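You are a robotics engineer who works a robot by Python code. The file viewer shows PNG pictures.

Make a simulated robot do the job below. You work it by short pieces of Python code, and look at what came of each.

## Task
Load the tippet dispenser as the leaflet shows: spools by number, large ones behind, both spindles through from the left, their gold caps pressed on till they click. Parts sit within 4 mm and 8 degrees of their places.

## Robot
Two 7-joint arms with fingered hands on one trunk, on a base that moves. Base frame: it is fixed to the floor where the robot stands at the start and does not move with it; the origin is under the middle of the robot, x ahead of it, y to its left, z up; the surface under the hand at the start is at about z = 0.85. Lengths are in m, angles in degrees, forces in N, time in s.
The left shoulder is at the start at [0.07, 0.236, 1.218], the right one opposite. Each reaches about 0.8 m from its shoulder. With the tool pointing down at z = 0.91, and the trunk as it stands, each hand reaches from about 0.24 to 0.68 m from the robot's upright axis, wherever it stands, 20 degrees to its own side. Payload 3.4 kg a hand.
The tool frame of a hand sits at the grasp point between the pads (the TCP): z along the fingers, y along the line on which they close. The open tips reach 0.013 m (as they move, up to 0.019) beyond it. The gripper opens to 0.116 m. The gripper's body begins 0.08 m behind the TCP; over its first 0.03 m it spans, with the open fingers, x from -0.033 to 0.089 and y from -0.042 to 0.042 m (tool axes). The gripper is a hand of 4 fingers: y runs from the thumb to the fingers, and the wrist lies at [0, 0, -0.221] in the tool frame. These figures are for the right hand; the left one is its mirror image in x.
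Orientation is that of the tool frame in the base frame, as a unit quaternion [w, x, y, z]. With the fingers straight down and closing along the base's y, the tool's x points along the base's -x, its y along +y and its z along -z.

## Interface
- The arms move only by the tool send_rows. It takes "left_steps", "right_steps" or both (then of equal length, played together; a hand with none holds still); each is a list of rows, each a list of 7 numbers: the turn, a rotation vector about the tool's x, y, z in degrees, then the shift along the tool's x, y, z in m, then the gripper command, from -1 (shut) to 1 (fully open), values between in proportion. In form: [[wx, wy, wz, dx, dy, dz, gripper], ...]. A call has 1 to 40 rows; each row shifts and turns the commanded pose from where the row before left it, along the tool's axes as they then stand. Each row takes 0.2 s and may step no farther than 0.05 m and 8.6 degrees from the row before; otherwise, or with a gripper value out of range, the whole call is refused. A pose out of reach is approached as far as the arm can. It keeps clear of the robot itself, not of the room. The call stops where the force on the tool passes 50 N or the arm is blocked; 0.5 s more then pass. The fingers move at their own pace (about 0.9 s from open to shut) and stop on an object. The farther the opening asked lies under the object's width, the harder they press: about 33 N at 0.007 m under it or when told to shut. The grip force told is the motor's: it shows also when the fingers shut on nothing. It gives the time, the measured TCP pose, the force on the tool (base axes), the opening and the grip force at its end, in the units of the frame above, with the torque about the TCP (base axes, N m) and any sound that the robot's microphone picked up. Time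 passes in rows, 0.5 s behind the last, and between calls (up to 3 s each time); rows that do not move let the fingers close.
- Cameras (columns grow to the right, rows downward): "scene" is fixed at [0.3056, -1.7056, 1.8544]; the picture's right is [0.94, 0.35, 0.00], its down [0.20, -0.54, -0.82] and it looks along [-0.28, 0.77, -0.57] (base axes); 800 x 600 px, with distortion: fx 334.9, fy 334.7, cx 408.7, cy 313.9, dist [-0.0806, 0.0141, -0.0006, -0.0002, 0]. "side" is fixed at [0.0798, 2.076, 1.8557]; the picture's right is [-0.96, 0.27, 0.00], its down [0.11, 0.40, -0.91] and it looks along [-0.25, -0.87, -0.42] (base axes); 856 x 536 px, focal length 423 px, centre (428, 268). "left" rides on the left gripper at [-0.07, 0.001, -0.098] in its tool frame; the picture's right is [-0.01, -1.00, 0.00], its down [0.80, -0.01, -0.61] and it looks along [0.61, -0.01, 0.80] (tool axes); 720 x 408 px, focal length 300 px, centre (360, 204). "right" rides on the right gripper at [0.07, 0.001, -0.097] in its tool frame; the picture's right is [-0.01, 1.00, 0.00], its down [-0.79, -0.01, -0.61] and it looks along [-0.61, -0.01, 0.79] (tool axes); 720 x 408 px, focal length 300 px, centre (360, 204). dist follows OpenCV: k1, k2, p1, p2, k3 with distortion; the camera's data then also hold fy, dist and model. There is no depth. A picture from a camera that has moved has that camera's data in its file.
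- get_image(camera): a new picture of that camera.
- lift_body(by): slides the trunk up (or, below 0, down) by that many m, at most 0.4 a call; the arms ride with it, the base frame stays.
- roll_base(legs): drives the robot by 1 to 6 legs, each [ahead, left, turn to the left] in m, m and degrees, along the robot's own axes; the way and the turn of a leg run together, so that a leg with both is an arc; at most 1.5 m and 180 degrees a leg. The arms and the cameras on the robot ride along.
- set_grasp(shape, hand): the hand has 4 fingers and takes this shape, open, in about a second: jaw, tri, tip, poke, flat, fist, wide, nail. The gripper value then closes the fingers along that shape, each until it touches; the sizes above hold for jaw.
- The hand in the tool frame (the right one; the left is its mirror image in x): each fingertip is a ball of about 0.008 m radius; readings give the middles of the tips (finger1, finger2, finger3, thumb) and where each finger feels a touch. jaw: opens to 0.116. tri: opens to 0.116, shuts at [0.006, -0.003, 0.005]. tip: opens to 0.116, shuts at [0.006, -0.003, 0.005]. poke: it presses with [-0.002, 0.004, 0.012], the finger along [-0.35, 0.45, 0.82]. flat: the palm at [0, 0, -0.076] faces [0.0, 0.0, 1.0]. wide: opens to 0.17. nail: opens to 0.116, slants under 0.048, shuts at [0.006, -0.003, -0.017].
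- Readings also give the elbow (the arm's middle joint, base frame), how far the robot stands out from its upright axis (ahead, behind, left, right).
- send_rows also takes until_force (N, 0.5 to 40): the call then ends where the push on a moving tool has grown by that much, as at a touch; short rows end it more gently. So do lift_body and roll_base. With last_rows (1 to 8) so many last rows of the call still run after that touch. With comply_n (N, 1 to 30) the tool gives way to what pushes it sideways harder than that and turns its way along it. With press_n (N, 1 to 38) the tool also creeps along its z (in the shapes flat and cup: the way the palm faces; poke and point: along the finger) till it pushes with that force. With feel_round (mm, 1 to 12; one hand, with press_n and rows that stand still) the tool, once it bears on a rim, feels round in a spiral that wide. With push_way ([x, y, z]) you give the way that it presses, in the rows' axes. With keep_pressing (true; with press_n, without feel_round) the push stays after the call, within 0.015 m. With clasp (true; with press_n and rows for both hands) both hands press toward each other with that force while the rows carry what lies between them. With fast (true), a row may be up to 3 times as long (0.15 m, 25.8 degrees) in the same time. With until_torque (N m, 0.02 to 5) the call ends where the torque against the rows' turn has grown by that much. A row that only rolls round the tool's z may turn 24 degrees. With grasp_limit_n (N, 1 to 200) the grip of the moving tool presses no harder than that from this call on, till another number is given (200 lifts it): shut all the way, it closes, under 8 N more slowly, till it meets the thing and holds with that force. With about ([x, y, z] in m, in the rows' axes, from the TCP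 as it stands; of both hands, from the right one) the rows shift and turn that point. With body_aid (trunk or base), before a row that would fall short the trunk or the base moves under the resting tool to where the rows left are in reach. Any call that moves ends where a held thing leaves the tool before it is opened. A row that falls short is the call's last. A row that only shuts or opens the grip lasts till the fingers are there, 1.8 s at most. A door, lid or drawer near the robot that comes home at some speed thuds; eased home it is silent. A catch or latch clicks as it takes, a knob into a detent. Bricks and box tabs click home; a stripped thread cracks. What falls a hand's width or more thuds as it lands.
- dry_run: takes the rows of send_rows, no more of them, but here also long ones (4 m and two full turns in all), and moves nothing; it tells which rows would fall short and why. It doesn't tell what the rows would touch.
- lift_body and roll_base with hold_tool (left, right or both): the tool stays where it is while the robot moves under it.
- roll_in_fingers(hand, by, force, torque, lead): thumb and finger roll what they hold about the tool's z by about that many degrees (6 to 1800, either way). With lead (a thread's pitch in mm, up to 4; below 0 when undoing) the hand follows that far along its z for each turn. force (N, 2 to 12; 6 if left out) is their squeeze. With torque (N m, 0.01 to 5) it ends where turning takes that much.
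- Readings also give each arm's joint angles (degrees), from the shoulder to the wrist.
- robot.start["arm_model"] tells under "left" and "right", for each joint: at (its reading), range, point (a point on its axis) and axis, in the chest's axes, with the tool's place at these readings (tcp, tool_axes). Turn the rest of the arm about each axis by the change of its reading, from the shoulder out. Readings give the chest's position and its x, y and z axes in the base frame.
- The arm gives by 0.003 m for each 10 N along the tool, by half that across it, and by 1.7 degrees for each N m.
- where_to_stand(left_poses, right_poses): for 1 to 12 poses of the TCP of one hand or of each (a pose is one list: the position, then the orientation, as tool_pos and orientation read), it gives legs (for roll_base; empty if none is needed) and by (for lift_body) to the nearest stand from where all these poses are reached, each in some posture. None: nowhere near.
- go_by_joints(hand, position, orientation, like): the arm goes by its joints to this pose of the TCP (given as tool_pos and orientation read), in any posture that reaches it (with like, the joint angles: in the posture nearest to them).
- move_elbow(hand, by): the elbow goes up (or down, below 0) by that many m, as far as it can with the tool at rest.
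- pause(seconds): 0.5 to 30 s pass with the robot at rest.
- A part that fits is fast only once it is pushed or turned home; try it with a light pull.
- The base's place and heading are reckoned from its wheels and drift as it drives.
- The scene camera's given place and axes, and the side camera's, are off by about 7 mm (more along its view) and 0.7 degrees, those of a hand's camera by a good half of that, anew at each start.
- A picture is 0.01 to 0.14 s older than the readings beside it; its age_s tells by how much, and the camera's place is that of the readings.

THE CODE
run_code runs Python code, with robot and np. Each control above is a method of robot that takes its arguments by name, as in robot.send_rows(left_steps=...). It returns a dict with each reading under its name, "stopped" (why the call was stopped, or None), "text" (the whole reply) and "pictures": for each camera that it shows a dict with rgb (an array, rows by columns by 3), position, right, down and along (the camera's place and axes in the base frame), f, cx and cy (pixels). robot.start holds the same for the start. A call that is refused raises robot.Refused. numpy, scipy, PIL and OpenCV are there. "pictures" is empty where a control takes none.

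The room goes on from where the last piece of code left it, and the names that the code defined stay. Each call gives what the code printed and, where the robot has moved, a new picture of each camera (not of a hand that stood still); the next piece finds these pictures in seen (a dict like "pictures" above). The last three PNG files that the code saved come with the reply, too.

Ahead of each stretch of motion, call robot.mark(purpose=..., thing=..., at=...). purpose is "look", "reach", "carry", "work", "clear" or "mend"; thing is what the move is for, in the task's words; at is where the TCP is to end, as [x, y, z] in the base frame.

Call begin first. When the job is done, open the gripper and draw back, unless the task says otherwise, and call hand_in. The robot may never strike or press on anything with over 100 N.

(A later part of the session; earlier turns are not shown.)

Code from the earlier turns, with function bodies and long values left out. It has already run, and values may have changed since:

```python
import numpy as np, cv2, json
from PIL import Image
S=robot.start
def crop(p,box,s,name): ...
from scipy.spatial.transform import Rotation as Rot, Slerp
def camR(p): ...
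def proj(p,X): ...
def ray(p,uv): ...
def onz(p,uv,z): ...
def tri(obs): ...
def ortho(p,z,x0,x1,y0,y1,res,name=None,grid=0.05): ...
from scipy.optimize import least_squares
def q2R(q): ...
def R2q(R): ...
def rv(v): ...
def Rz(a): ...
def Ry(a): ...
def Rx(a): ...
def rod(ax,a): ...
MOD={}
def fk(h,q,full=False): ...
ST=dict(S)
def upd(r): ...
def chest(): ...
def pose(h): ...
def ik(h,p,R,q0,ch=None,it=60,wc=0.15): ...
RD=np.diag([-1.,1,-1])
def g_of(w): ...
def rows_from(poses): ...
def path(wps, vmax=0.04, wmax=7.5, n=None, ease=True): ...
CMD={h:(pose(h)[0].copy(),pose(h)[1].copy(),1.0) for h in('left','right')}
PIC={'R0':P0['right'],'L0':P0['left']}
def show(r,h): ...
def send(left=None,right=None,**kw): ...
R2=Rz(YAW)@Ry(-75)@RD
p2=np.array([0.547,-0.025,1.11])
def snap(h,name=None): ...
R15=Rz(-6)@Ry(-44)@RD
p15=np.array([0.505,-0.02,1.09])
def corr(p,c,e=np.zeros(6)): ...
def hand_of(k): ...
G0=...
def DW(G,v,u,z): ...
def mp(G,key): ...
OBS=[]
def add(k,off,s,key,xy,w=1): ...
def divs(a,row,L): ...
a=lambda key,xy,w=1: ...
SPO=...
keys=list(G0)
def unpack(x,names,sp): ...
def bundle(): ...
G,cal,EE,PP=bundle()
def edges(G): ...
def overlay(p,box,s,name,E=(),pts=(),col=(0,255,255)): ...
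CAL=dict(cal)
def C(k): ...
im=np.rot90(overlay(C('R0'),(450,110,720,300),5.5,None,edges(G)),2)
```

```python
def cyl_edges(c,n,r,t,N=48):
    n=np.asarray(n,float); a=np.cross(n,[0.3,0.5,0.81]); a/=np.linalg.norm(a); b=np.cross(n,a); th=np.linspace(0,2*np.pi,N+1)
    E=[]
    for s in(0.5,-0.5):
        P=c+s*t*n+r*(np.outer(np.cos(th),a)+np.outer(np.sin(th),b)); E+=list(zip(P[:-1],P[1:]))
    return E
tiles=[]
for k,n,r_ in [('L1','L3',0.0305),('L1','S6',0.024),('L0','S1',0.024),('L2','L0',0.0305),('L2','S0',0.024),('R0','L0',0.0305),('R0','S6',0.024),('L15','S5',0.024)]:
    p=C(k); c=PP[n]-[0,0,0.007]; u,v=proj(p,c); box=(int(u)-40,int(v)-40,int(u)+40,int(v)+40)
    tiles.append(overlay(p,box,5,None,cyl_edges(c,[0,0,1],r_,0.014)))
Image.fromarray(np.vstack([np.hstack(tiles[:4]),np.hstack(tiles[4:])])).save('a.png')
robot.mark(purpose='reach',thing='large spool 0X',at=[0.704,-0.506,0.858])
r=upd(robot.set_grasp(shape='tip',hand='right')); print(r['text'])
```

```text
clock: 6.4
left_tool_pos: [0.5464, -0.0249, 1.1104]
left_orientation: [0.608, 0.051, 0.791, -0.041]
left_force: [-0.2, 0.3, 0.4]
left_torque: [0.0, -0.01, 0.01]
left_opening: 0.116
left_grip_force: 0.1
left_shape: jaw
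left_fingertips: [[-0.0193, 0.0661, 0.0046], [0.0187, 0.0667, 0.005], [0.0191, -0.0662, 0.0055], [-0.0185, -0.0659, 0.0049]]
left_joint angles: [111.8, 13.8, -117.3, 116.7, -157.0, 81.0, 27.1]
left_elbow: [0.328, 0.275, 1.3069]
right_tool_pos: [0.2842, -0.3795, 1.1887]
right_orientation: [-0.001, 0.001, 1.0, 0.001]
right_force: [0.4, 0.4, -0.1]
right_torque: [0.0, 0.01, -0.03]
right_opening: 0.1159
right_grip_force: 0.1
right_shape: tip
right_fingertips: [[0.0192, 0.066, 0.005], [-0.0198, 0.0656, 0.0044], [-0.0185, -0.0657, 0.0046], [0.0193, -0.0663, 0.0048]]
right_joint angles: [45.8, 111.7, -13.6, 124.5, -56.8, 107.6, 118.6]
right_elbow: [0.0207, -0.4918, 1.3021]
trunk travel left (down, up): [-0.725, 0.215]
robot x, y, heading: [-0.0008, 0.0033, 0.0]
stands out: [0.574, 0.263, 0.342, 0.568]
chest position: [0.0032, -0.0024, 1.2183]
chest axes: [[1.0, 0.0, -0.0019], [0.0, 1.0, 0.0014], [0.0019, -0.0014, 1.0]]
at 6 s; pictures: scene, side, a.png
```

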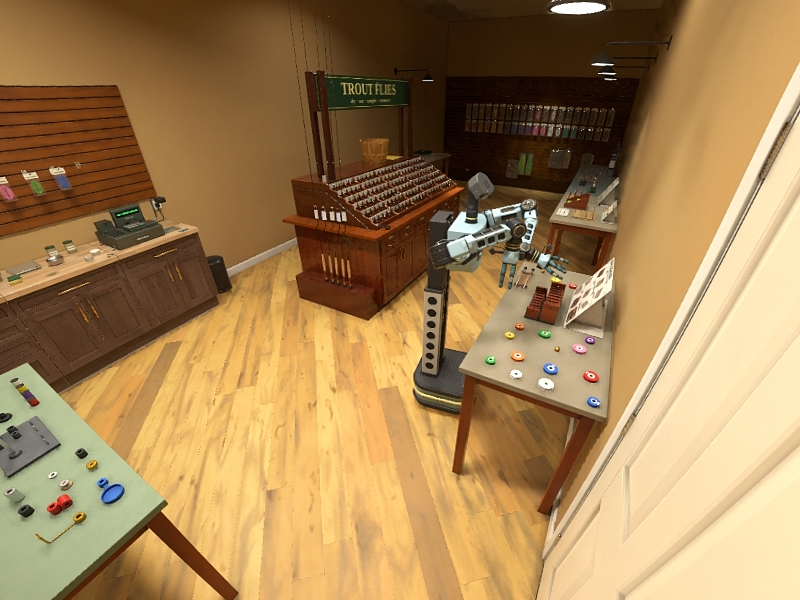

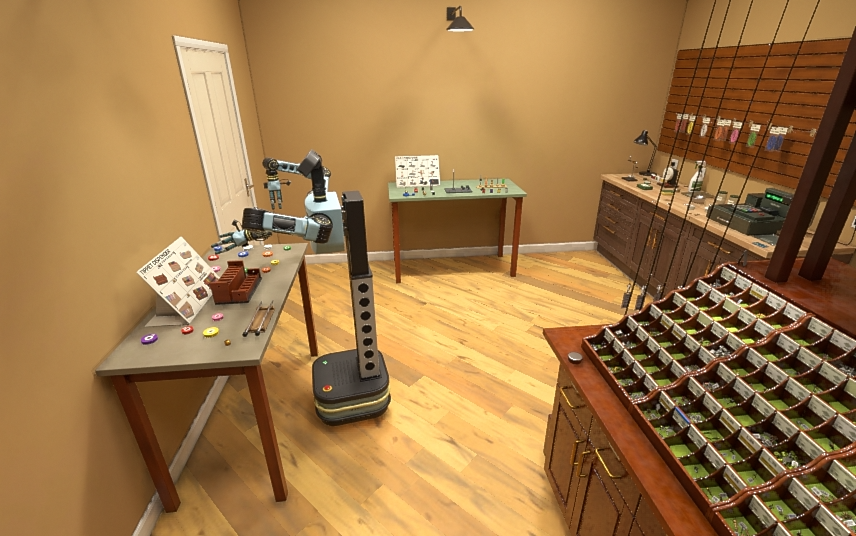

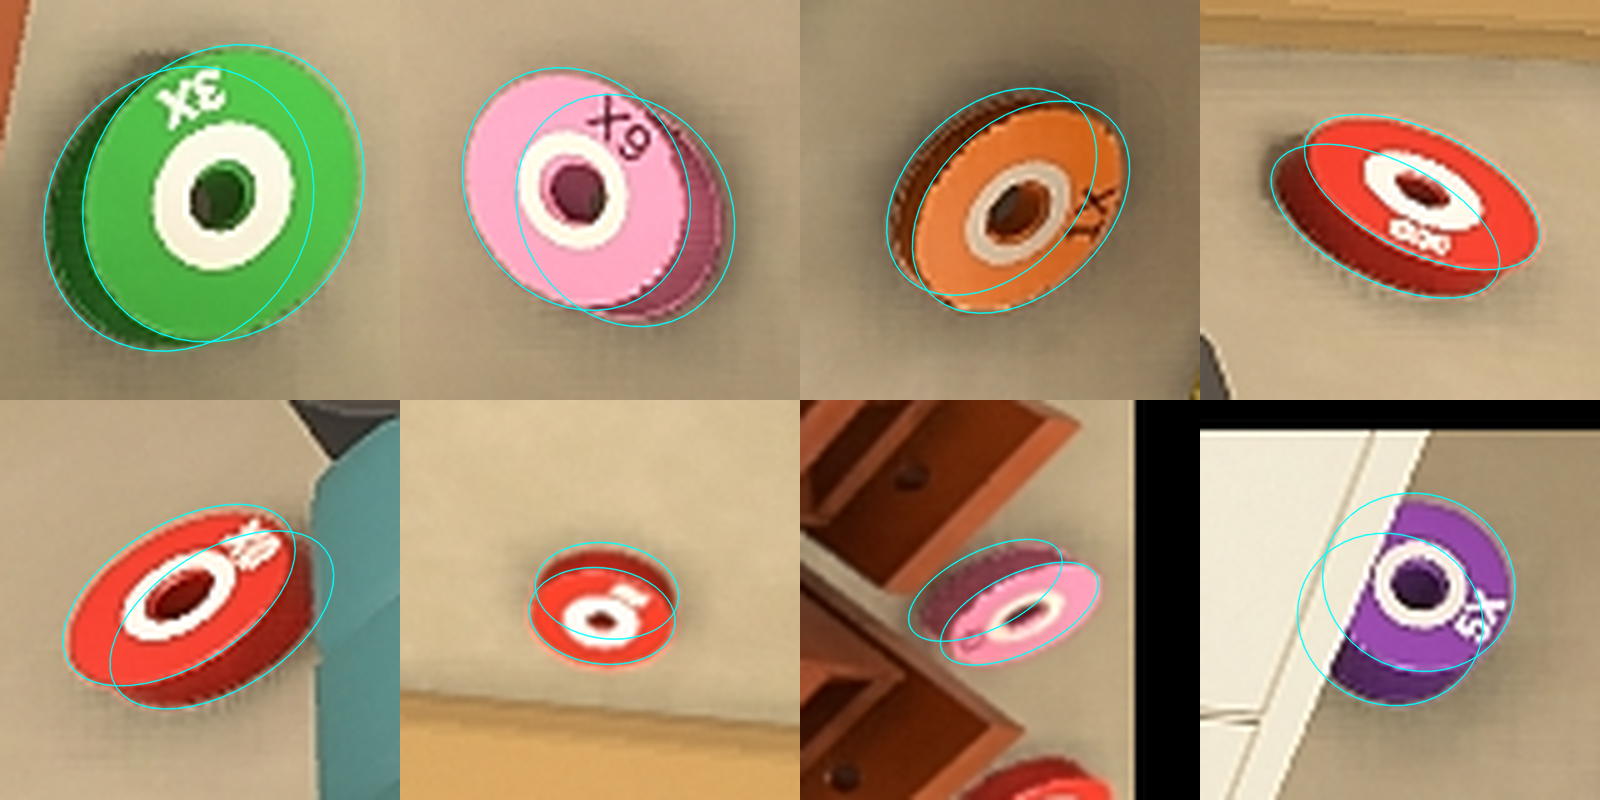

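```python
pr,Rr,_=CMD['right']
pw=np.array([0.43,-0.42,1.11]); 
robot.mark(purpose='reach',thing='large spool 0X',at=[0.704,-0.506,0.858])
r=send(right=path([(pr,Rr,1.0),(pw,RD,g_of(0.076))])); snap('right','R1')
print(ST['right_fingertips'])
crop(np.rot90(PIC['R1']['rgb'],2).copy(),(0,0,720,408),2,'a.png')
```

```text
right t 9.1 stopped None pos [ 0.4294 -0.4194  1.11  ] err mm [-0.6  0.6  0. ] deg [ 0.1  0.1 -0.1] F [-0.7, -0.1, -0.4] open 0.076 grip 0.1 q [-12.3, 118.7, 13.4, 99.9, -62.5, 84.8, 105.1]
[[0.019, 0.046, 0.0051], [-0.0192, 0.0466, 0.0051], [-0.0195, -0.046, 0.0054], [0.0189, -0.0456, 0.005]]
at 9 s; pictures: scene, right, side, a.png
```

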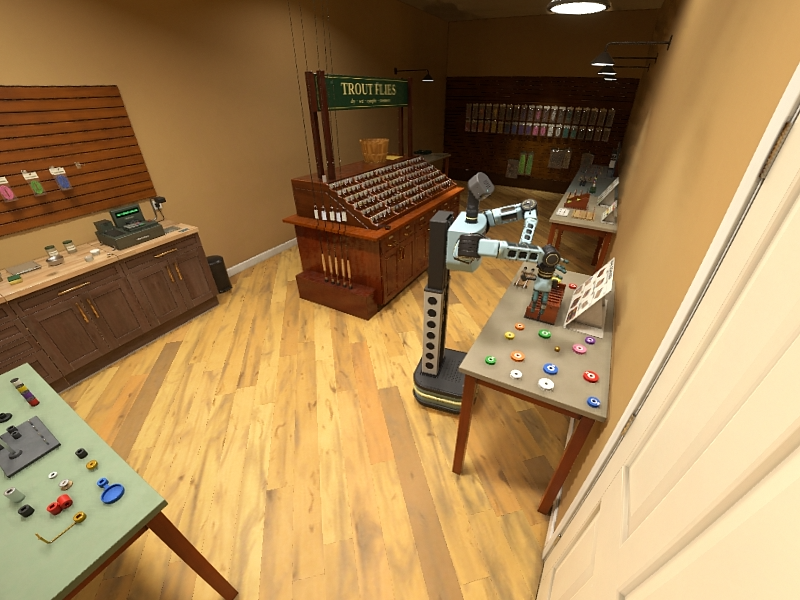

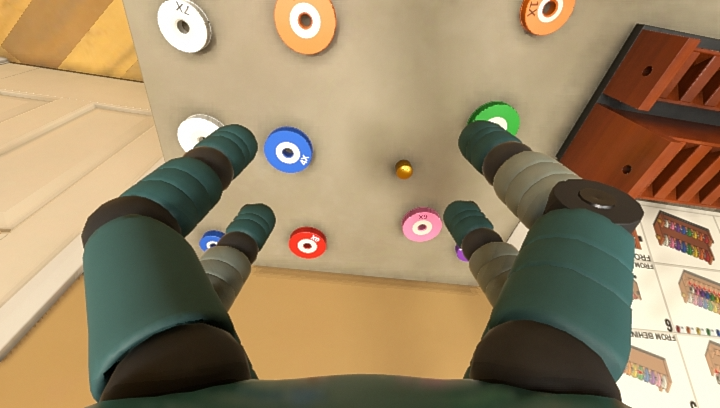

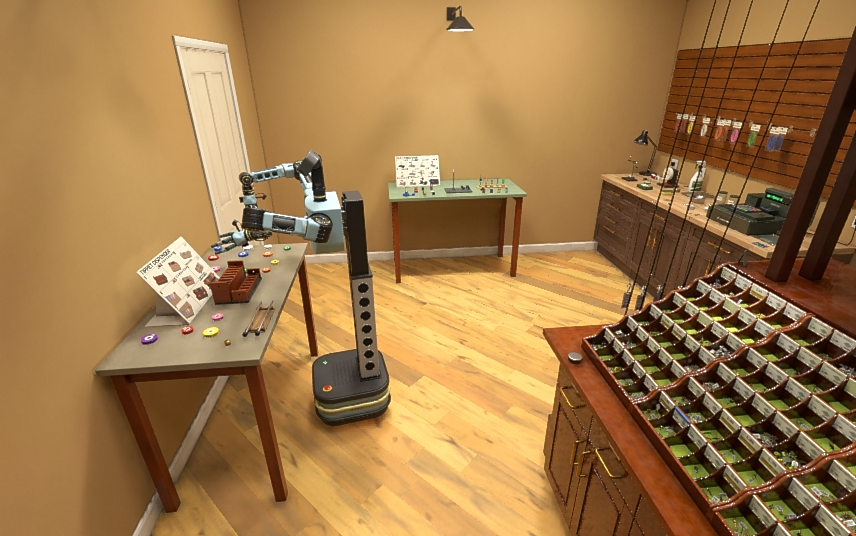

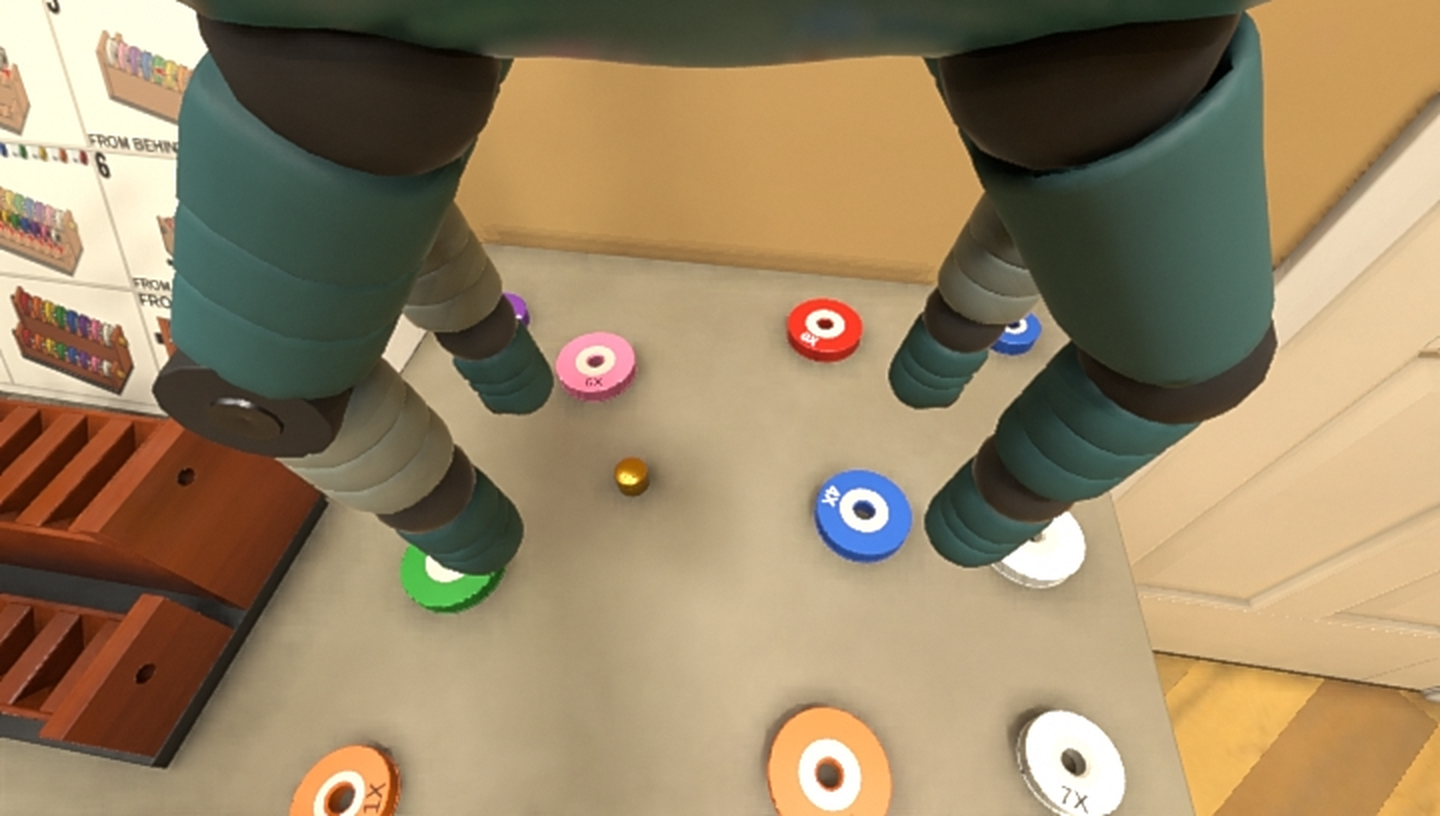

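```python
def follow(h,ps,q0,ch=None,wc=0.0,W=None,sub=2):
    c,Cc=ch if ch is not None else chest(); q=np.array(q0,float); lo,hi=MOD[h]['rng'].T; mid=(lo+hi)/2; half=(hi-lo)/2; out=[]
    W=np.ones(7) if W is None else W
    for p,R,*_ in ps:
        p=Cc.T@(p-c); R=Cc.T@R
        for k in range(6):
            pp,RR,pts,axs=fk(h,q,True)
            e=np.r_[p-pp,0.25*Rot.from_matrix(R@RR.T).as_rotvec()]
            J=np.r_[np.cross(axs,pp-pts).T,0.25*axs.T]
            Jp=np.diag(W)@J.T@np.linalg.inv(J@np.diag(W)@J.T+1e-4*np.eye(6)); u=(q-mid)/half
            dq=Jp@e+(np.eye(7)-Jp@J)@(-wc*u**7*(k<3)); n=np.abs(dq).max()
            if n>0.3: dq*=0.3/n
            q=np.clip(q+np.degrees(dq),lo+2,hi-2)
        pp,RR,pts,axs=fk(h,q,True)
        out.append((q.copy(),np.linalg.norm(p-pp),np.degrees(Rot.from_matrix(R@RR.T).magnitude()),Cc@pts[3]+c))
    return out
ps=path([(*PIC['R0']['tool'],1),(*PIC['R1']['tool'],1)])
for wc in(0,0.1): print(follow('right',ps,S['right_joint angles'],wc=wc)[-1][0], ST['right_joint angles'])
ps=path([(*PIC[k]['tool'],1) for k in('L0','L1','L15','L2')])
for wc in(0,0.1): print(follow('left',ps,S['left_joint angles'],wc=wc)[-1][0], ST['left_joint angles'])
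print(ST['right_elbow'])
def Rpick(h,psi,th):  # tool points along azimuth psi, th from the vertical, camera on top
    R=Rz(psi)@Ry(-th)@RD
    return R@Rz(180) if h=='right' else R
Rp=Rpick('right',0,72); print(Rp)
r=robot.dry_run(right_steps=rows_from(path([CMD['right'],(np.array([0.66,-0.506,0.92]),Rpick('right',-10,72),0)])))
print(r)
```

```text
[-15.5721 115.4848  18.4174  99.0008 -65.4764  87.475  106.1156] [-12.3, 118.7, 13.4, 99.9, -62.5, 84.8, 105.1]
[-12.7811 120.2617  12.1627  99.0002 -61.0139  83.4481 104.079 ] [-12.3, 118.7, 13.4, 99.9, -62.5, 84.8, 105.1]
[ 112.4823   12.584  -118.2551  115.7015 -156.5661   80.172    28.0965] [111.7, 13.8, -117.4, 116.8, -157.2, 81.1, 27.3]
[ 116.272    10.4586 -121.2936  115.7011 -154.367    78.548    31.7156] [111.7, 13.8, -117.4, 116.8, -157.2, 81.1, 27.3]
[0.1244, -0.4744, 1.3459]
[[ 0.309   0.      0.9511]
 [ 0.     -1.      0.    ]
 [ 0.9511  0.     -0.309 ]]
{'stopped': None, 'text': 'right hand would fall short: row 19, 20, 21, 22, 23, 24, 25 (row 19: joint 2, 5 at its end (1 is at the shoulder); short by 0.004 m and 2.0 degrees; another posture of the arm reaches the last pose; with body_aid the robot looks for a place from which the rows are in reach)\nright fingertips at the last pose, as now bent (base frame): [[0.663, -0.552, 0.938], [0.651, -0.55, 0.902], [0.667, -0.459, 0.902], [0.679, -0.461, 0.938]]', 'right hand would fall short': 'row 19, 20, 21, 22, 23, 24, 25 (row 19: joint 2, 5 at its end (1 is at the shoulder); short by 0.004 m and 2.0 degrees; another posture of the arm reaches the last pose; with body_aid the robot looks for a place from which the rows are in reach)', 'right fingertips at the last pose, as now bent (base frame)': [[0.663, -0.552, 0.938], [0.651, -0.55, 0.902], [0.667, -0.459, 0.902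], [0.679, -0.461, 0.938]], 'pictures': {}}
at 9 s; pictures: scene, side
```

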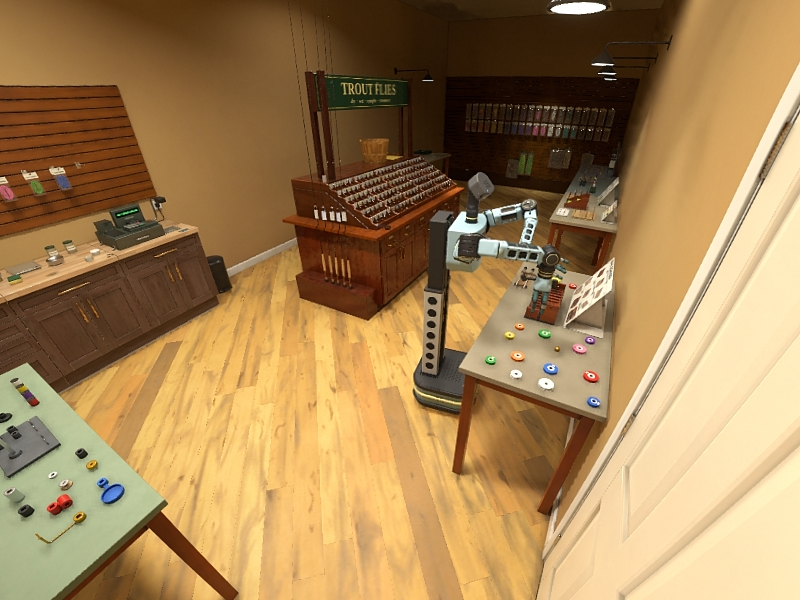

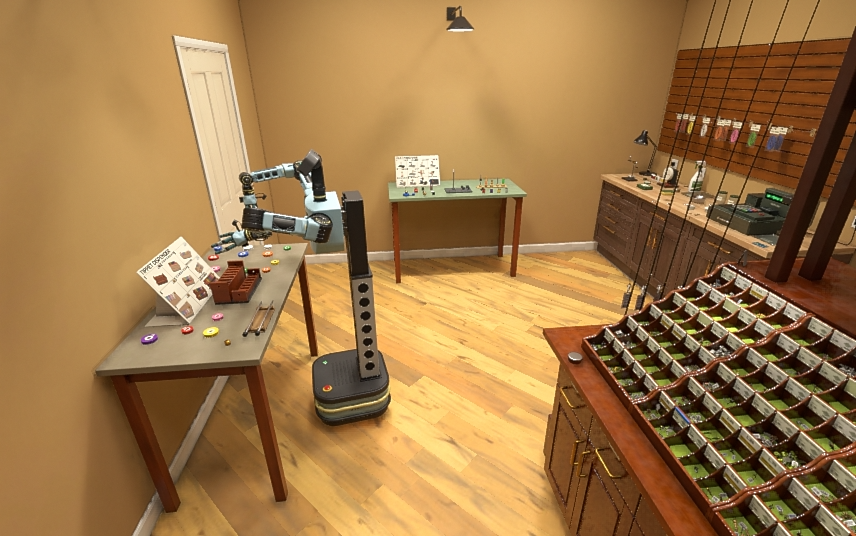

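```python
from scipy.ndimage import map_coordinates, gaussian_filter
def fimg(p):
    if '_f' not in p: p['_f']=[gaussian_filter(p['rgb'][...,c].astype(float),0.6) for c in range(3)]
    return p['_f']
def samp(p,uv): return np.stack([map_coordinates(ch,[uv[...,1]-0.5,uv[...,0]-0.5],order=1,mode='nearest') for ch in fimg(p)],-1)
def find_edges(p,uv,nrm,rng,thr=6):
    s=np.arange(-rng-0.5,rng+0.51,0.25); prof=samp(p,uv[:,None]+s[None,:,None]*nrm[:,None])
    g=np.linalg.norm(prof[:,4:]-prof[:,:-4],axis=-1); sc=s[2:-2]
    gw=g*np.exp(-0.5*(sc/(rng*1.2))**2); i=gw.argmax(1); ok=(i>0)&(i<len(sc)-1); n=np.arange(len(uv)); gm=g[n,i]
    w=np.clip(g-0.6*gm[:,None],0,None)*(np.abs(sc[None]-sc[i][:,None])<=1.25)
    off=(w*sc).sum(1)/(w.sum(1)+1e-9)
    H,Wd=p['rgb'].shape[:2]
    ok&=(gm>thr)&(uv[:,0]>3)&(uv[:,0]<Wd-3)&(uv[:,1]>3)&(uv[:,1]<H-3)
    return off,ok,gm
def fit_edges(views,x0,rngs=(5,3,2,1.5),prior=None,thr=10,scale=None):
    # views: list of functions x -> (camera, points, tangents, mask)
    x=np.array(x0,float)
    for rng in rngs:
        T=[]
        for v in views:
            p,P,Tn,m=v(x); uv=proj(p,P); t=proj(p,P+Tn*1e-4)-uv; t/=np.linalg.norm(t,axis=1,keepdims=True)+1e-12; nr=np.stack([-t[:,1],t[:,0]],1)
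            off,ok,gm=find_edges(p,uv,nr,rng,thr); ok&=m; T.append((uv+off[:,None]*nr,nr,ok))
        def f(y):
            r=[]
            for v,(tg,nr,ok) in zip(views,T):
                p,P,_,_=v(y); r.append(((proj(p,P)-tg)*nr).sum(1)[ok])
            if prior is not None: r.append(np.asarray(prior(y),float))
            return np.concatenate(r)
        s=least_squares(f,x,loss='cauchy',f_scale=max(0.3,rng/5),x_scale='jac' if scale is None else scale); x=s.x
    n=sum(t[2].sum() for t in T)
    return x,float(np.median(np.abs(s.fun[:n]))),int(n),T
def basis(n):
    a=np.cross(n,[0.3,0.5,0.81]); a/=np.linalg.norm(a); return a,np.cross(n,a)
TH=np.linspace(0,2*np.pi,72,endpoint=False)
def spool_pts(cam,c,n,r,t,rh=None):
    # c centre, n normal of the face toward the camera
    a,b=basis(n); rad=np.outer(np.cos(TH),a)+np.outer(np.sin(TH),b); tan=np.cross(n,rad)
    top=c+n*t/2+r*rad; bot=c-n*t/2+r*rad; vis=((cam['position']-bot)*rad).sum(1)/np.linalg.norm(cam['position']-c)>0.12
    P=[top,bot]; Tn=[tan,tan]; m=[np.ones(72,bool),vis]
    if rh: P.append(c+n*t/2+rh*rad); Tn.append(tan); m.append(np.ones(72,bool))
    return np.vstack(P),np.vstack(Tn),np.concatenate(m)
def finger_mask(p,uv):
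    c=samp(p,uv); return np.ones(len(uv),bool)
ZT=0.850
for k in PIC: fimg(PIC[k])
SP={'L0':(0.704,-0.506),'L1':(0.395,-0.473),'L3':(0.511,-0.255),'L4':(0.540,-0.512),'L6':(0.669,-0.325),'L7':(0.521,-0.616),'S1':(0.388,-0.233),'S2':(0.345,-0.327),'S3':(0.282,-0.540),'S4':(0.707,-0.658),'S5':(0.725,-0.239),'S7':(0.399,-0.596),'S6':(0.567,0.235),'S0':(0.677,0.316)}
SP['L2']=tuple(onz(C('L1'),(4,48),0.864)[:2]); SP['L5']=tuple(onz(C('L2'),(88,186),0.864)[:2]); print(SP['L2'],SP['L5'])
for k,n in [('L1','L3'),('L1','S6'),('L0','S1'),('L0','S2'),('L2','L0'),('L2','S0'),('L1','L2'),('R1','L4'),('R1','L0'),('R1','L6'),('R1','L1'),('R0','L1'),('R0','S3'),('R0','L3'),('R0','L4'),('R0','L0'),('R0','L6')]:
    cam=C(k); r0=0.030 if n[0]=='L' else 0.0233
    v=lambda x:(cam,*spool_pts(cam,np.array([x[0],x[1],ZT+0.014-x[3]/2]),np.array([0,0,1.]),x[2],x[3],x[4]))
    x,e,N,_=fit_edges([v],[*SP[n],r0,0.0135,r0*0.5],rngs=(4,2.5,1.5,1.5)); print(k,n,x,round(e,2),N)
```

```text
(np.float64(0.5727439994633772), np.float64(0.3594467436579433)) (np.float64(0.8098610254116864), np.float64(0.3435806470246458))
L1 L3 [ 0.5105 -0.255   0.0298  0.0132  0.0151] 0.16 172
L1 S6 [0.5672 0.2353 0.0227 0.0121 0.0115] 0.19 173
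L0 S1 [ 0.3872 -0.2323  0.0228  0.0104  0.0072] 0.16 169
L0 S2 [ 0.3449 -0.3268  0.0228  0.01    0.0068] 0.16 174
L2 L0 [ 0.7032 -0.5067  0.0296  0.0135  0.0153] 0.15 175
L2 S0 [0.6755 0.3162 0.0227 0.0131 0.0115] 0.17 166
L1 L2 [0.5738 0.3609 0.03   0.0125 0.0149] 0.11 98
R1 L4 [ 0.5386 -0.5112  0.03    0.0121  0.0155] 0.1 171
R1 L0 [ 0.7063 -0.5064  0.0298  0.0126  0.0157] 0.14 172
R1 L6 [ 0.6705 -0.3242  0.0303  0.0116  0.0152] 0.13 172
R1 L1 [     0.3939     -0.4711      0.0299 -12946.5696      0.0153] 0.06 115
R0 L1 [ 0.395  -0.472   0.0301  0.0003  0.0155] 0.07 170
R0 S3 [ 0.2818 -0.5388  0.0228  0.0121  0.012 ] 0.11 166
R0 L3 [ 0.5115 -0.2551  0.0298  0.0121  0.0155] 0.12 173
R0 L4 [ 0.5393 -0.5118  0.0299  0.0121  0.0156] 0.1 171
R0 L0 [ 0.7068 -0.5073  0.0292  0.0134  0.0159] 0.13 173
R0 L6 [ 0.6709 -0.3256  0.0303  0.0112  0.0156] 0.13 171
at 9 s; pictures: none, as the robot has not moved
```

```python
import time
EZ=np.array([0,0,1.])
def uv_(G): a=np.radians(G['yaw']); return np.array([-np.sin(a),np.cos(a),0]),np.array([np.cos(a),np.sin(a),0])
def pinch_pt(h): return np.array([-0.019 if h=='right' else 0.019,0,0.005])
def tool_for(h,c,f,n,th,d,e):
    t=np.radians(th); z=np.sin(t)*f-np.cos(t)*n; cm=np.cos(t)*f+np.sin(t)*n
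    x=cm if h=='right' else -cm; R=np.stack([x,np.cross(z,x),z],1)
    return c-d*f+e*n-R@pinch_pt(h),R
def slot_c(G,row,i,dz=0): return DW(G,0 if row=='L' else G['vF'],(3.5-i)*G['pitch'],(G['zhR'] if row=='L' else G['zhF'])+dz)
def place_pose(h,name,lean,th,d,e,dz,beta):
    U,V=uv_(G); b=np.radians(beta)
    return tool_for(h,slot_c(G,name[0],int(name[1]),dz),-EZ*np.cos(b)+V*np.sin(b),U*lean,th,d,e)
def pick_pose(h,name,psi,th,d,e,dz=0):
    a=np.radians(psi); return tool_for(h,np.array([*SP[name],ZT+0.0068+dz]),np.array([np.cos(a),np.sin(a),0]),EZ,th,d,e)
def margin(h,q):
    lo,hi=MOD[h]['rng'].T; return np.minimum(q-lo,hi-q)
def summ(h,out):
    Q=np.array([o[0] for o in out]); m=margin(h,Q).min(0)
    return dict(err=max(o[1] for o in out),m=m.min(),j=int(m.argmin())+1,dq=np.abs(np.diff(Q,axis=0)).max(),elb=min(o[3][2] for o in out))
c0,C0=chest()
def study(h,names,off,lean,psis,q0):
    ch=(c0+off,C0)
    for nm in names:
        be=0 if nm[0]=='L' else 15
        pl=place_pose(h,nm,lean,73,0.005,0.002,0.05,be); qp,e1,e2=ik(h,*pl,q0,ch)
        s=''
        for psi in psis:
            pk=pick_pose(h,nm,psi,73,0.005,0.002); pk2=(pk[0]+[0,0,0.06],pk[1])
            ps=path([(*pl,0),(*pk2,0),(*pk,0)],vmax=0.06,wmax=12,ease=False)
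            o=follow(h,ps,qp,ch,wc=0.05); u=summ(h,o)
            s+=' | %4d: %s m%3d j%d dq%3d j6 %3d'%(psi,'ok ' if u['err']<0.001 else '%3d'%(u['err']*1e3),u['m'],u['j'],u['dq'],o[-1][0][5])
        print(nm,np.round(qp).astype(int),s)
t=time.time()
RN=['L0','L1','L3','L4','L6','L7','S1','S2','S3','S4','S5','S7']
for off in([0.09,0,0],[0.09,-0.12,0]):
  for lean in(1,-1):
    print(off,lean); study('right',RN,np.array(off),lean,[-20,10,40,70],[40,60,-30,100,-50,70,-100 if lean==1 else 40])
print(time.time()-t)
```

```text
j2 dq 29 j6  84 |   70:  18 m  2 j1 dq 30 j6 113
L3 [ 102   -3 -106   70  -76   95 -100]  |  -20:  93 m  2 j3 dq 25 j6 108 |   10: 192 m  2 j3 dq 22 j6  27 |   40: 159 m  2 j2 dq 41 j6  35 |   70:   7 m  2 j7 dq 25 j6  51
L4 [ 104    3 -107   78  -75   94  -99]  |  -20: 161 m  2 j2 dq 16 j6  16 |   10:  33 m  2 j2 dq 16 j6  36 |   40: 102 m  2 j1 dq 27 j6  81 |   70:  49 m  2 j7 dq 27 j6 102
L6 [ 106   16 -109   92  -77   93  -98]  |  -20: 101 m  2 j3 dq 18 j6  78 |   10: 103 m  2 j5 dq 37 j6  30 |   40:   1 m  2 j7 dq 31 j6  38 |   70:   9 m  2 j7 dq 18 j6  86
L7 [ 106   22 -109   97  -79   93  -99]  |  -20:  63 m  2 j3 dq 15 j6   0 |   10: ok  m  2 j7 dq 16 j6  57 |   40:  49 m  2 j4 dq 41 j6  99 |   70: 102 m  2 j7 dq 43 j6 111
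S1 [  97  -16 -107   79  -90   93  -75]  |  -20: 128 m  2 j3 dq 24 j6 113 |   10: 275 m  2 j2 dq 47 j6  -1 |   40: 191 m  2 j4 dq 44 j6 -43 |   70:  88 m  2 j2 dq 33 j6  75
S2 [ 100  -10 -108   88  -89   91  -72]  |  -20: 333 m  2 j2 dq 53 j6  11 |   10: 259 m  2 j2 dq 63 j6 -38 |   40: 213 m  2 j2 dq 54 j6  57 |   70: 105 m  2 j2 dq 40 j6  93
S3 [ 102   -5 -110   96  -88   89  -70]  |  -20: 274 m  2 j2 dq 49 j6 -49 |   10: 204 m  2 j2 dq 57 j6  60 |   40: 167 m  2 j2 dq 50 j6 109 |   70: 121 m  2 j2 dq 40 j6 113
S4 [ 104    0 -111  103  -89   88  -68]  |  -20: ok  m 17 j4 dq 26 j6 -17 |   10:  52 m  2 j7 dq 32 j6  46 |   40: 125 m  2 j7 dq 41 j6  68 |   70: 193 m  2 j7 dq 34 j6  96
S5 [ 105    6 -112  110  -90   87  -67]  |  -20:  34 m  2 j3 dq 20 j6  72 |   10:  89 m  2 j5 dq 20 j6  31 |   40: ok  m  2 j7 dq 29 j6  29 |   70:  17 m  2 j7 dq 21 j6  81
S7 [ 106   18 -114  122  -95   88  -66]  |  -20: 113 m  2 j2 dq 35 j6  13 |   10:  80 m  2 j2 dq 31 j6  62 |   40:  49 m  2 j1 dq 27 j6 104 |   70: 108 m  2 j1 dq 36 j6 112
[0.09, 0, 0] -1
L0 [ 88  17 -88  91 -89  74  83]  |  -20: 121 m  2 j5 dq 15 j6  48 |   10: ok  m  2 j5 dq 40 j6 -22 |   40:  42 m  2 j4 dq 44 j6  77 |   70: 130 m  2 j4 dq 34 j6  99
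L1 [ 88  23 -88  96 -90  75  83]  |  -20: 170 m  2 j2 dq 33 j6  -1 |   10: 146 m  2 j3 dq 23 j6 -34 |   40:  96 m  2 j2 dq 43 j6  84 |   70:  48 m  2 j1 dq 37 j6 113
L3 [ 86  35 -85 106 -90  76  80]  |  -20:  62 m  2 j3 dq 13 j6 108 |   10: 288 m  2 j4 dq 16 j6  87 |   40:  57 m  2 j3 dq 37 j6 -35 |   70:  57 m  2 j3 dq 64 j6  52
L4 [ 84  41 -84 110 -90  77  78]  |  -20: 184 m  2 j5 dq 15 j6  59 |   10: 123 m  2 j3 dq 14 j6 -26 |   40:  72 m  2 j1 dq 37 j6  82 |   70:  49 m  2 j4 dq 32 j6 111
L6 [ 80  52 -79 116 -89  79  72]  |  -20:  89 m  2 j3 dq 18 j6  76 |   10: 123 m  2 j5 dq 13 j6  34 |   40: ok  m 11 j3 dq 36 j6 -40 |   70:   9 m  2 j7 dq 33 j6  87
L7 [ 77  58 -75 118 -88  80  68]  |  -20:  65 m  2 j3 dq 39 j6   0 |   10: ok  m  2 j7 dq 46 j6  57 |   40:  93 m  2 j3 dq 48 j6  95 |   70: 107 m  2 j4 dq 28 j6 113
S1 [  82   22  -95  121 -120   76  109]  |  -20: 118 m  2 j2 dq 17 j6 113 |   10: 180 m  2 j3 dq 23 j6 113 |   40: 357 m  2 j2 dq 56 j6 -30 |   70: 240 m  2 j3 dq 44 j6 -46
S2 [  80   29  -93  126 -121   77  108]  |  -20: 301 m  2 j3 dq 33 j6 113 |   10: 577 m  2 j2 dq 81 j6 113 |   40: 333 m  2 j2 dq 38 j6 -48 |   70: 267 m  2 j4 dq 30 j6 -65
S3 [  77   36  -91  131 -122   78  105]  |  -20: 276 m  2 j2 dq 30 j6 -37 |   10: 264 m  2 j2 dq 34 j6 -59 |   40: 283 m  2 j2 dq 37 j6 -96 |   70: 255 m  2 j4 dq 34 j6 -113
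S4 [  73   43  -88  136 -123   78  101]  |  -20:   7 m  2 j5 dq 39 j6  -7 |   10:  57 m  2 j7 dq 54 j6  48 |   40: 125 m  2 j7 dq 44 j6  67 |   70: 195 m  2 j7 dq 52 j6  96
S5 [  68   51  -83  140 -124   79   96]  |  -20:  26 m  2 j3 dq 17 j6  72 |   10: 124 m  2 j5 dq 13 j6  42 |   40:   1 m  2 j5 dq 14 j6 -23 |   70:  19 m  4 j3 dq 28 j6 -72
S7 [  52   66  -68  143 -122   77   85]  |  -20:  89 m  2 j2 dq 23 j6 -10 |   10: 103 m  2 j3 dq 17 j6 -52 |   40: 103 m  2 j4 dq 22 j6 -100 |   70: 103 m  2 j4 dq 37 j6 -113
[0.09, -0.12, 0] 1
L0 [  91  -22  -91    4  -96  104 -115]  |  -20: 815 m  2 j1 dq 19 j6  93 |   10: 798 m  2 j2 dq 20 j6  95 |   40: 733 m  2 j2 dq 21 j6 100 |   70: 639 m  2 j2 dq 22 j6 101
L1 [  90  -22  -91   24  -94  105 -107]  |  -20: 740 m  2 j2 dq 32 j6  92 |   10: 700 m  2 j2 dq 33 j6 102 |   40: 635 m  2 j2 dq 33 j6 102 |   70: 588 m  2 j2 dq 35 j6 107
L3 [  92  -22  -95   35  -88  104 -107]  |  -20:  75 m  2 j2 dq 27 j6 113 |   10: 194 m  2 j2 dq 30 j6  99 |   40:  89 m  2 j2 dq 32 j6  22 |   70:  75 m  2 j2 dq 37 j6  37
L4 [  95  -22  -99   40  -83  102 -106]  |  -20: 171 m  2 j2 dq 30 j6  85 |   10: 155 m  2 j2 dq 31 j6  -5 |   40:  75 m  2 j2 dq 29 j6  64 |   70:  35 m  2 j2 dq 30 j6  80
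L6 [ 101   -9 -105   66  -75   96  -98]  |  -20:  29 m  2 j3 dq 19 j6  84 |   10: 145 m  2 j5 dq 18 j6  51 |   40: ok  m  2 j7 dq 37 j6  18 |   70: ok  m  2 j7 dq 23 j6  66
L7 [ 103   -2 -106   75  -74   94  -96]  |  -20: 170 m  2 j2 dq 18 j6  16 |   10:  33 m  2 j2 dq 18 j6  34 |   40:  29 m  2 j1 dq 23 j6  81 |   70:  31 m  2 j7 dq 32 j6 102
S1 [  82  -22  -96   42 -107  103  -86]  |  -20: 176 m  2 j2 dq 26 j6 113 |   10: 176 m  2 j2 dq 32 j6 113 |   40: 299 m  2 j2 dq 50 j6 -10 |   70: 176 m  2 j2 dq 87 j6  23
S2 [  84  -22  -97   51 -104  102  -83]  |  -20: 119 m  2 j2 dq 28 j6 113 |   10: 382 m  2 j2 dq 39 j6  -6 |   40: 293 m  2 j2 dq 51 j6 -44 |   70: 167 m  2 j2 dq 50 j6  70
S3 [  88  -22 -100   61  -99  100  -79]  |  -20: 304 m  2 j2 dq 50 j6 -75 |   10: 319 m  2 j2 dq 55 j6 -66 |   40: 268 m  2 j2 dq 45 j6  77 |   70: 190 m  2 j2 dq 41 j6 113
S4 [  94  -22 -104   72  -92   96  -75]  |  -20: 109 m  2 j2 dq 23 j6  38 |   10:  11 m  2 j2 dq 42 j6  35 |   40:  63 m  2 j2 dq 28 j6  70 |   70: 131 m  2 j2 dq 34 j6  94
S5 [  98  -17 -107   82  -89   93  -71]  |  -20:   4 m  2 j5 dq 14 j6  79 |   10: 125 m  2 j5 dq 16 j6  57 |   40: ok  m  6 j2 dq 17 j6  -6 |   70: ok  m  2 j7 dq 21 j6  63
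S7 [ 103   -6 -109   99  -87   89  -66]  |  -20: 208 m  2 j2 dq 44 j6  -2 |   10: 148 m  2 j2 dq 48 j6  39 |   40:  98 m  2 j2 dq 37 j6  84 |   70:  48 m  2 j1 dq 28 j6 113
[0.09, -0.12, 0] -1
L0 [ 90  -9 -90  64 -88  73  82]  |  -20:  88 m  2 j3 dq 15 j6  65 |   10:  70 m  2 j5 dq 24 j6  17 |   40: ok  m  2 j7 dq 72 j6  55 |   70:  69 m  2 j4 dq 41 j6  94
L1 [ 90  -2 -90  74 -89  73  85]  |  -20: 318 m  2 j4 dq 26 j6 113 |   10: 271 m  2 j2 dq 35 j6 -20 |   40: 267 m  2 j4 dq 34 j6 -49 |   70: 157 m  2 j2 dq 50 j6  98
L3 [ 89  12 -89  89 -90  73  87]  |  -20:  30 m  2 j3 dq 12 j6 110 |   10: 169 m  2 j3 dq 17 j6 101 |   40: 229 m  2 j4 dq 13 j6  52 |   70:  11 m  2 j4 dq 21 j6 -32
L4 [ 89  18 -89  95 -90  74  87]  |  -20: 197 m  2 j4 dq 17 j6  85 |   10: 153 m  2 j3 dq 34 j6  -5 |   40: ok  m  4 j4 dq 40 j6 -45 |   70:   5 m  2 j3 dq 41 j6  81
L6 [ 87  30 -87 106 -91  75  86]  |  -20:  12 m  2 j3 dq 12 j6  84 |   10: 160 m  2 j5 dq 13 j6  64 |   40:   8 m  2 j5 dq 21 j6 -13 |   70: ok  m  2 j7 dq 46 j6  69
L7 [ 85  36 -85 110 -91  76  84]  |  -20: 194 m  2 j5 dq 16 j6  60 |   10: 102 m  2 j3 dq 14 j6 -24 |   40:  29 m  2 j1 dq 39 j6  81 |   70:  41 m  2 j4 dq 32 j6 112
S1 [  86   -3  -98   97 -115   73  113]  |  -20:  35 m  2 j2 dq 13 j6 113 |   10: 108 m  2 j2 dq 11 j6 113 |   40: 134 m  2 j2 dq 14 j6 113 |   70: 174 m  2 j2 dq 21 j6 113
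S2 [  86    3  -97  104 -116   74  114]  |  -20:  82 m  2 j2 dq 12 j6 113 |   10: 156 m  2 j2 dq 16 j6 113 |   40: 351 m  2 j2 dq 31 j6 113 |   70: 249 m  2 j3 dq 65 j6 -42
S3 [  85    9  -97  111 -118   75  115]  |  -20: 524 m  2 j2 dq 60 j6 113 |   10: 332 m  2 j2 dq 53 j6 -53 |   40: 288 m  2 j2 dq 56 j6 -69 |   70: 304 m  2 j2 dq 58 j6 -85
S4 [  84   15  -97  118 -119   76  114]  |  -20: 117 m  2 j5 dq 11 j6  42 |   10: ok  m  8 j5 dq 25 j6 -31 |   40:  60 m  2 j4 dq 68 j6  77 |   70: 136 m  2 j7 dq 60 j6  89
S5 [  83   21  -96  124 -121   77  113]  |  -20: ok  m  6 j5 dq 14 j6  77 |   10:  45 m  2 j3 dq 13 j6  60 |   40:  34 m  2 j5 dq 29 j6  -6 |   70:   3 m  2 j5 dq 19 j6 -58
S7 [  77   35  -92  134 -124   79  109]  |  -20: 198 m  2 j2 dq 35 j6   0 |   10: 219 m  2 j3 dq 24 j6 -34 |   40: 206 m  2 j4 dq 27 j6 -69 |   70: 176 m  2 j4 dq 29 j6 -96
19.206498384475708
at 9 s; pictures: none, as the robot has not moved
```

```python
for h in MOD:
    p,R,pts,axs=fk(h,np.zeros(7),True); print(h); print(np.c_[pts,axs]); print(p); print(R)
```

```text
left
[[ 0.0677  0.1708  0.      0.     -1.      0.0014]
 [ 0.0677  0.2377 -0.0001  1.      0.      0.0019]
 [ 0.0679  0.2376 -0.0821 -0.0019  0.0014  1.    ]
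 [ 0.0969  0.2373 -0.2735  0.     -1.      0.0014]
 [ 0.0685  0.2372 -0.3707 -0.002   0.0014  1.    ]
 [ 0.069   0.2368 -0.5771 -0.0001 -1.      0.0014]
 [ 0.0691  0.2368 -0.6321 -0.0021  0.0014  1.    ]]
[ 0.0695  0.2366 -0.7985]
[[ 0.0002  1.      0.0021]
 [ 1.     -0.0002 -0.0014]
 [-0.0014  0.0021 -1.    ]]
right
[[ 0.0677 -0.1675  0.0004  0.     -1.      0.0014]
 [ 0.0677 -0.2344  0.0005 -1.      0.     -0.0019]
 [ 0.0678 -0.2345 -0.0816  0.0019 -0.0014 -1.    ]
 [ 0.0969 -0.2348 -0.273  -0.     -1.      0.0015]
 [ 0.0685 -0.235  -0.3701  0.0018 -0.0015 -1.    ]
 [ 0.0689 -0.2353 -0.5765 -0.0001 -1.      0.0015]
 [ 0.069  -0.2353 -0.6315  0.0019 -0.0015 -1.    ]]
[ 0.0693 -0.2355 -0.7979]
[[ 0.      1.      0.0019]
 [ 1.     -0.     -0.0015]
 [-0.0015  0.0019 -1.    ]]
at 9 s; pictures: none, as the robot has not moved
```

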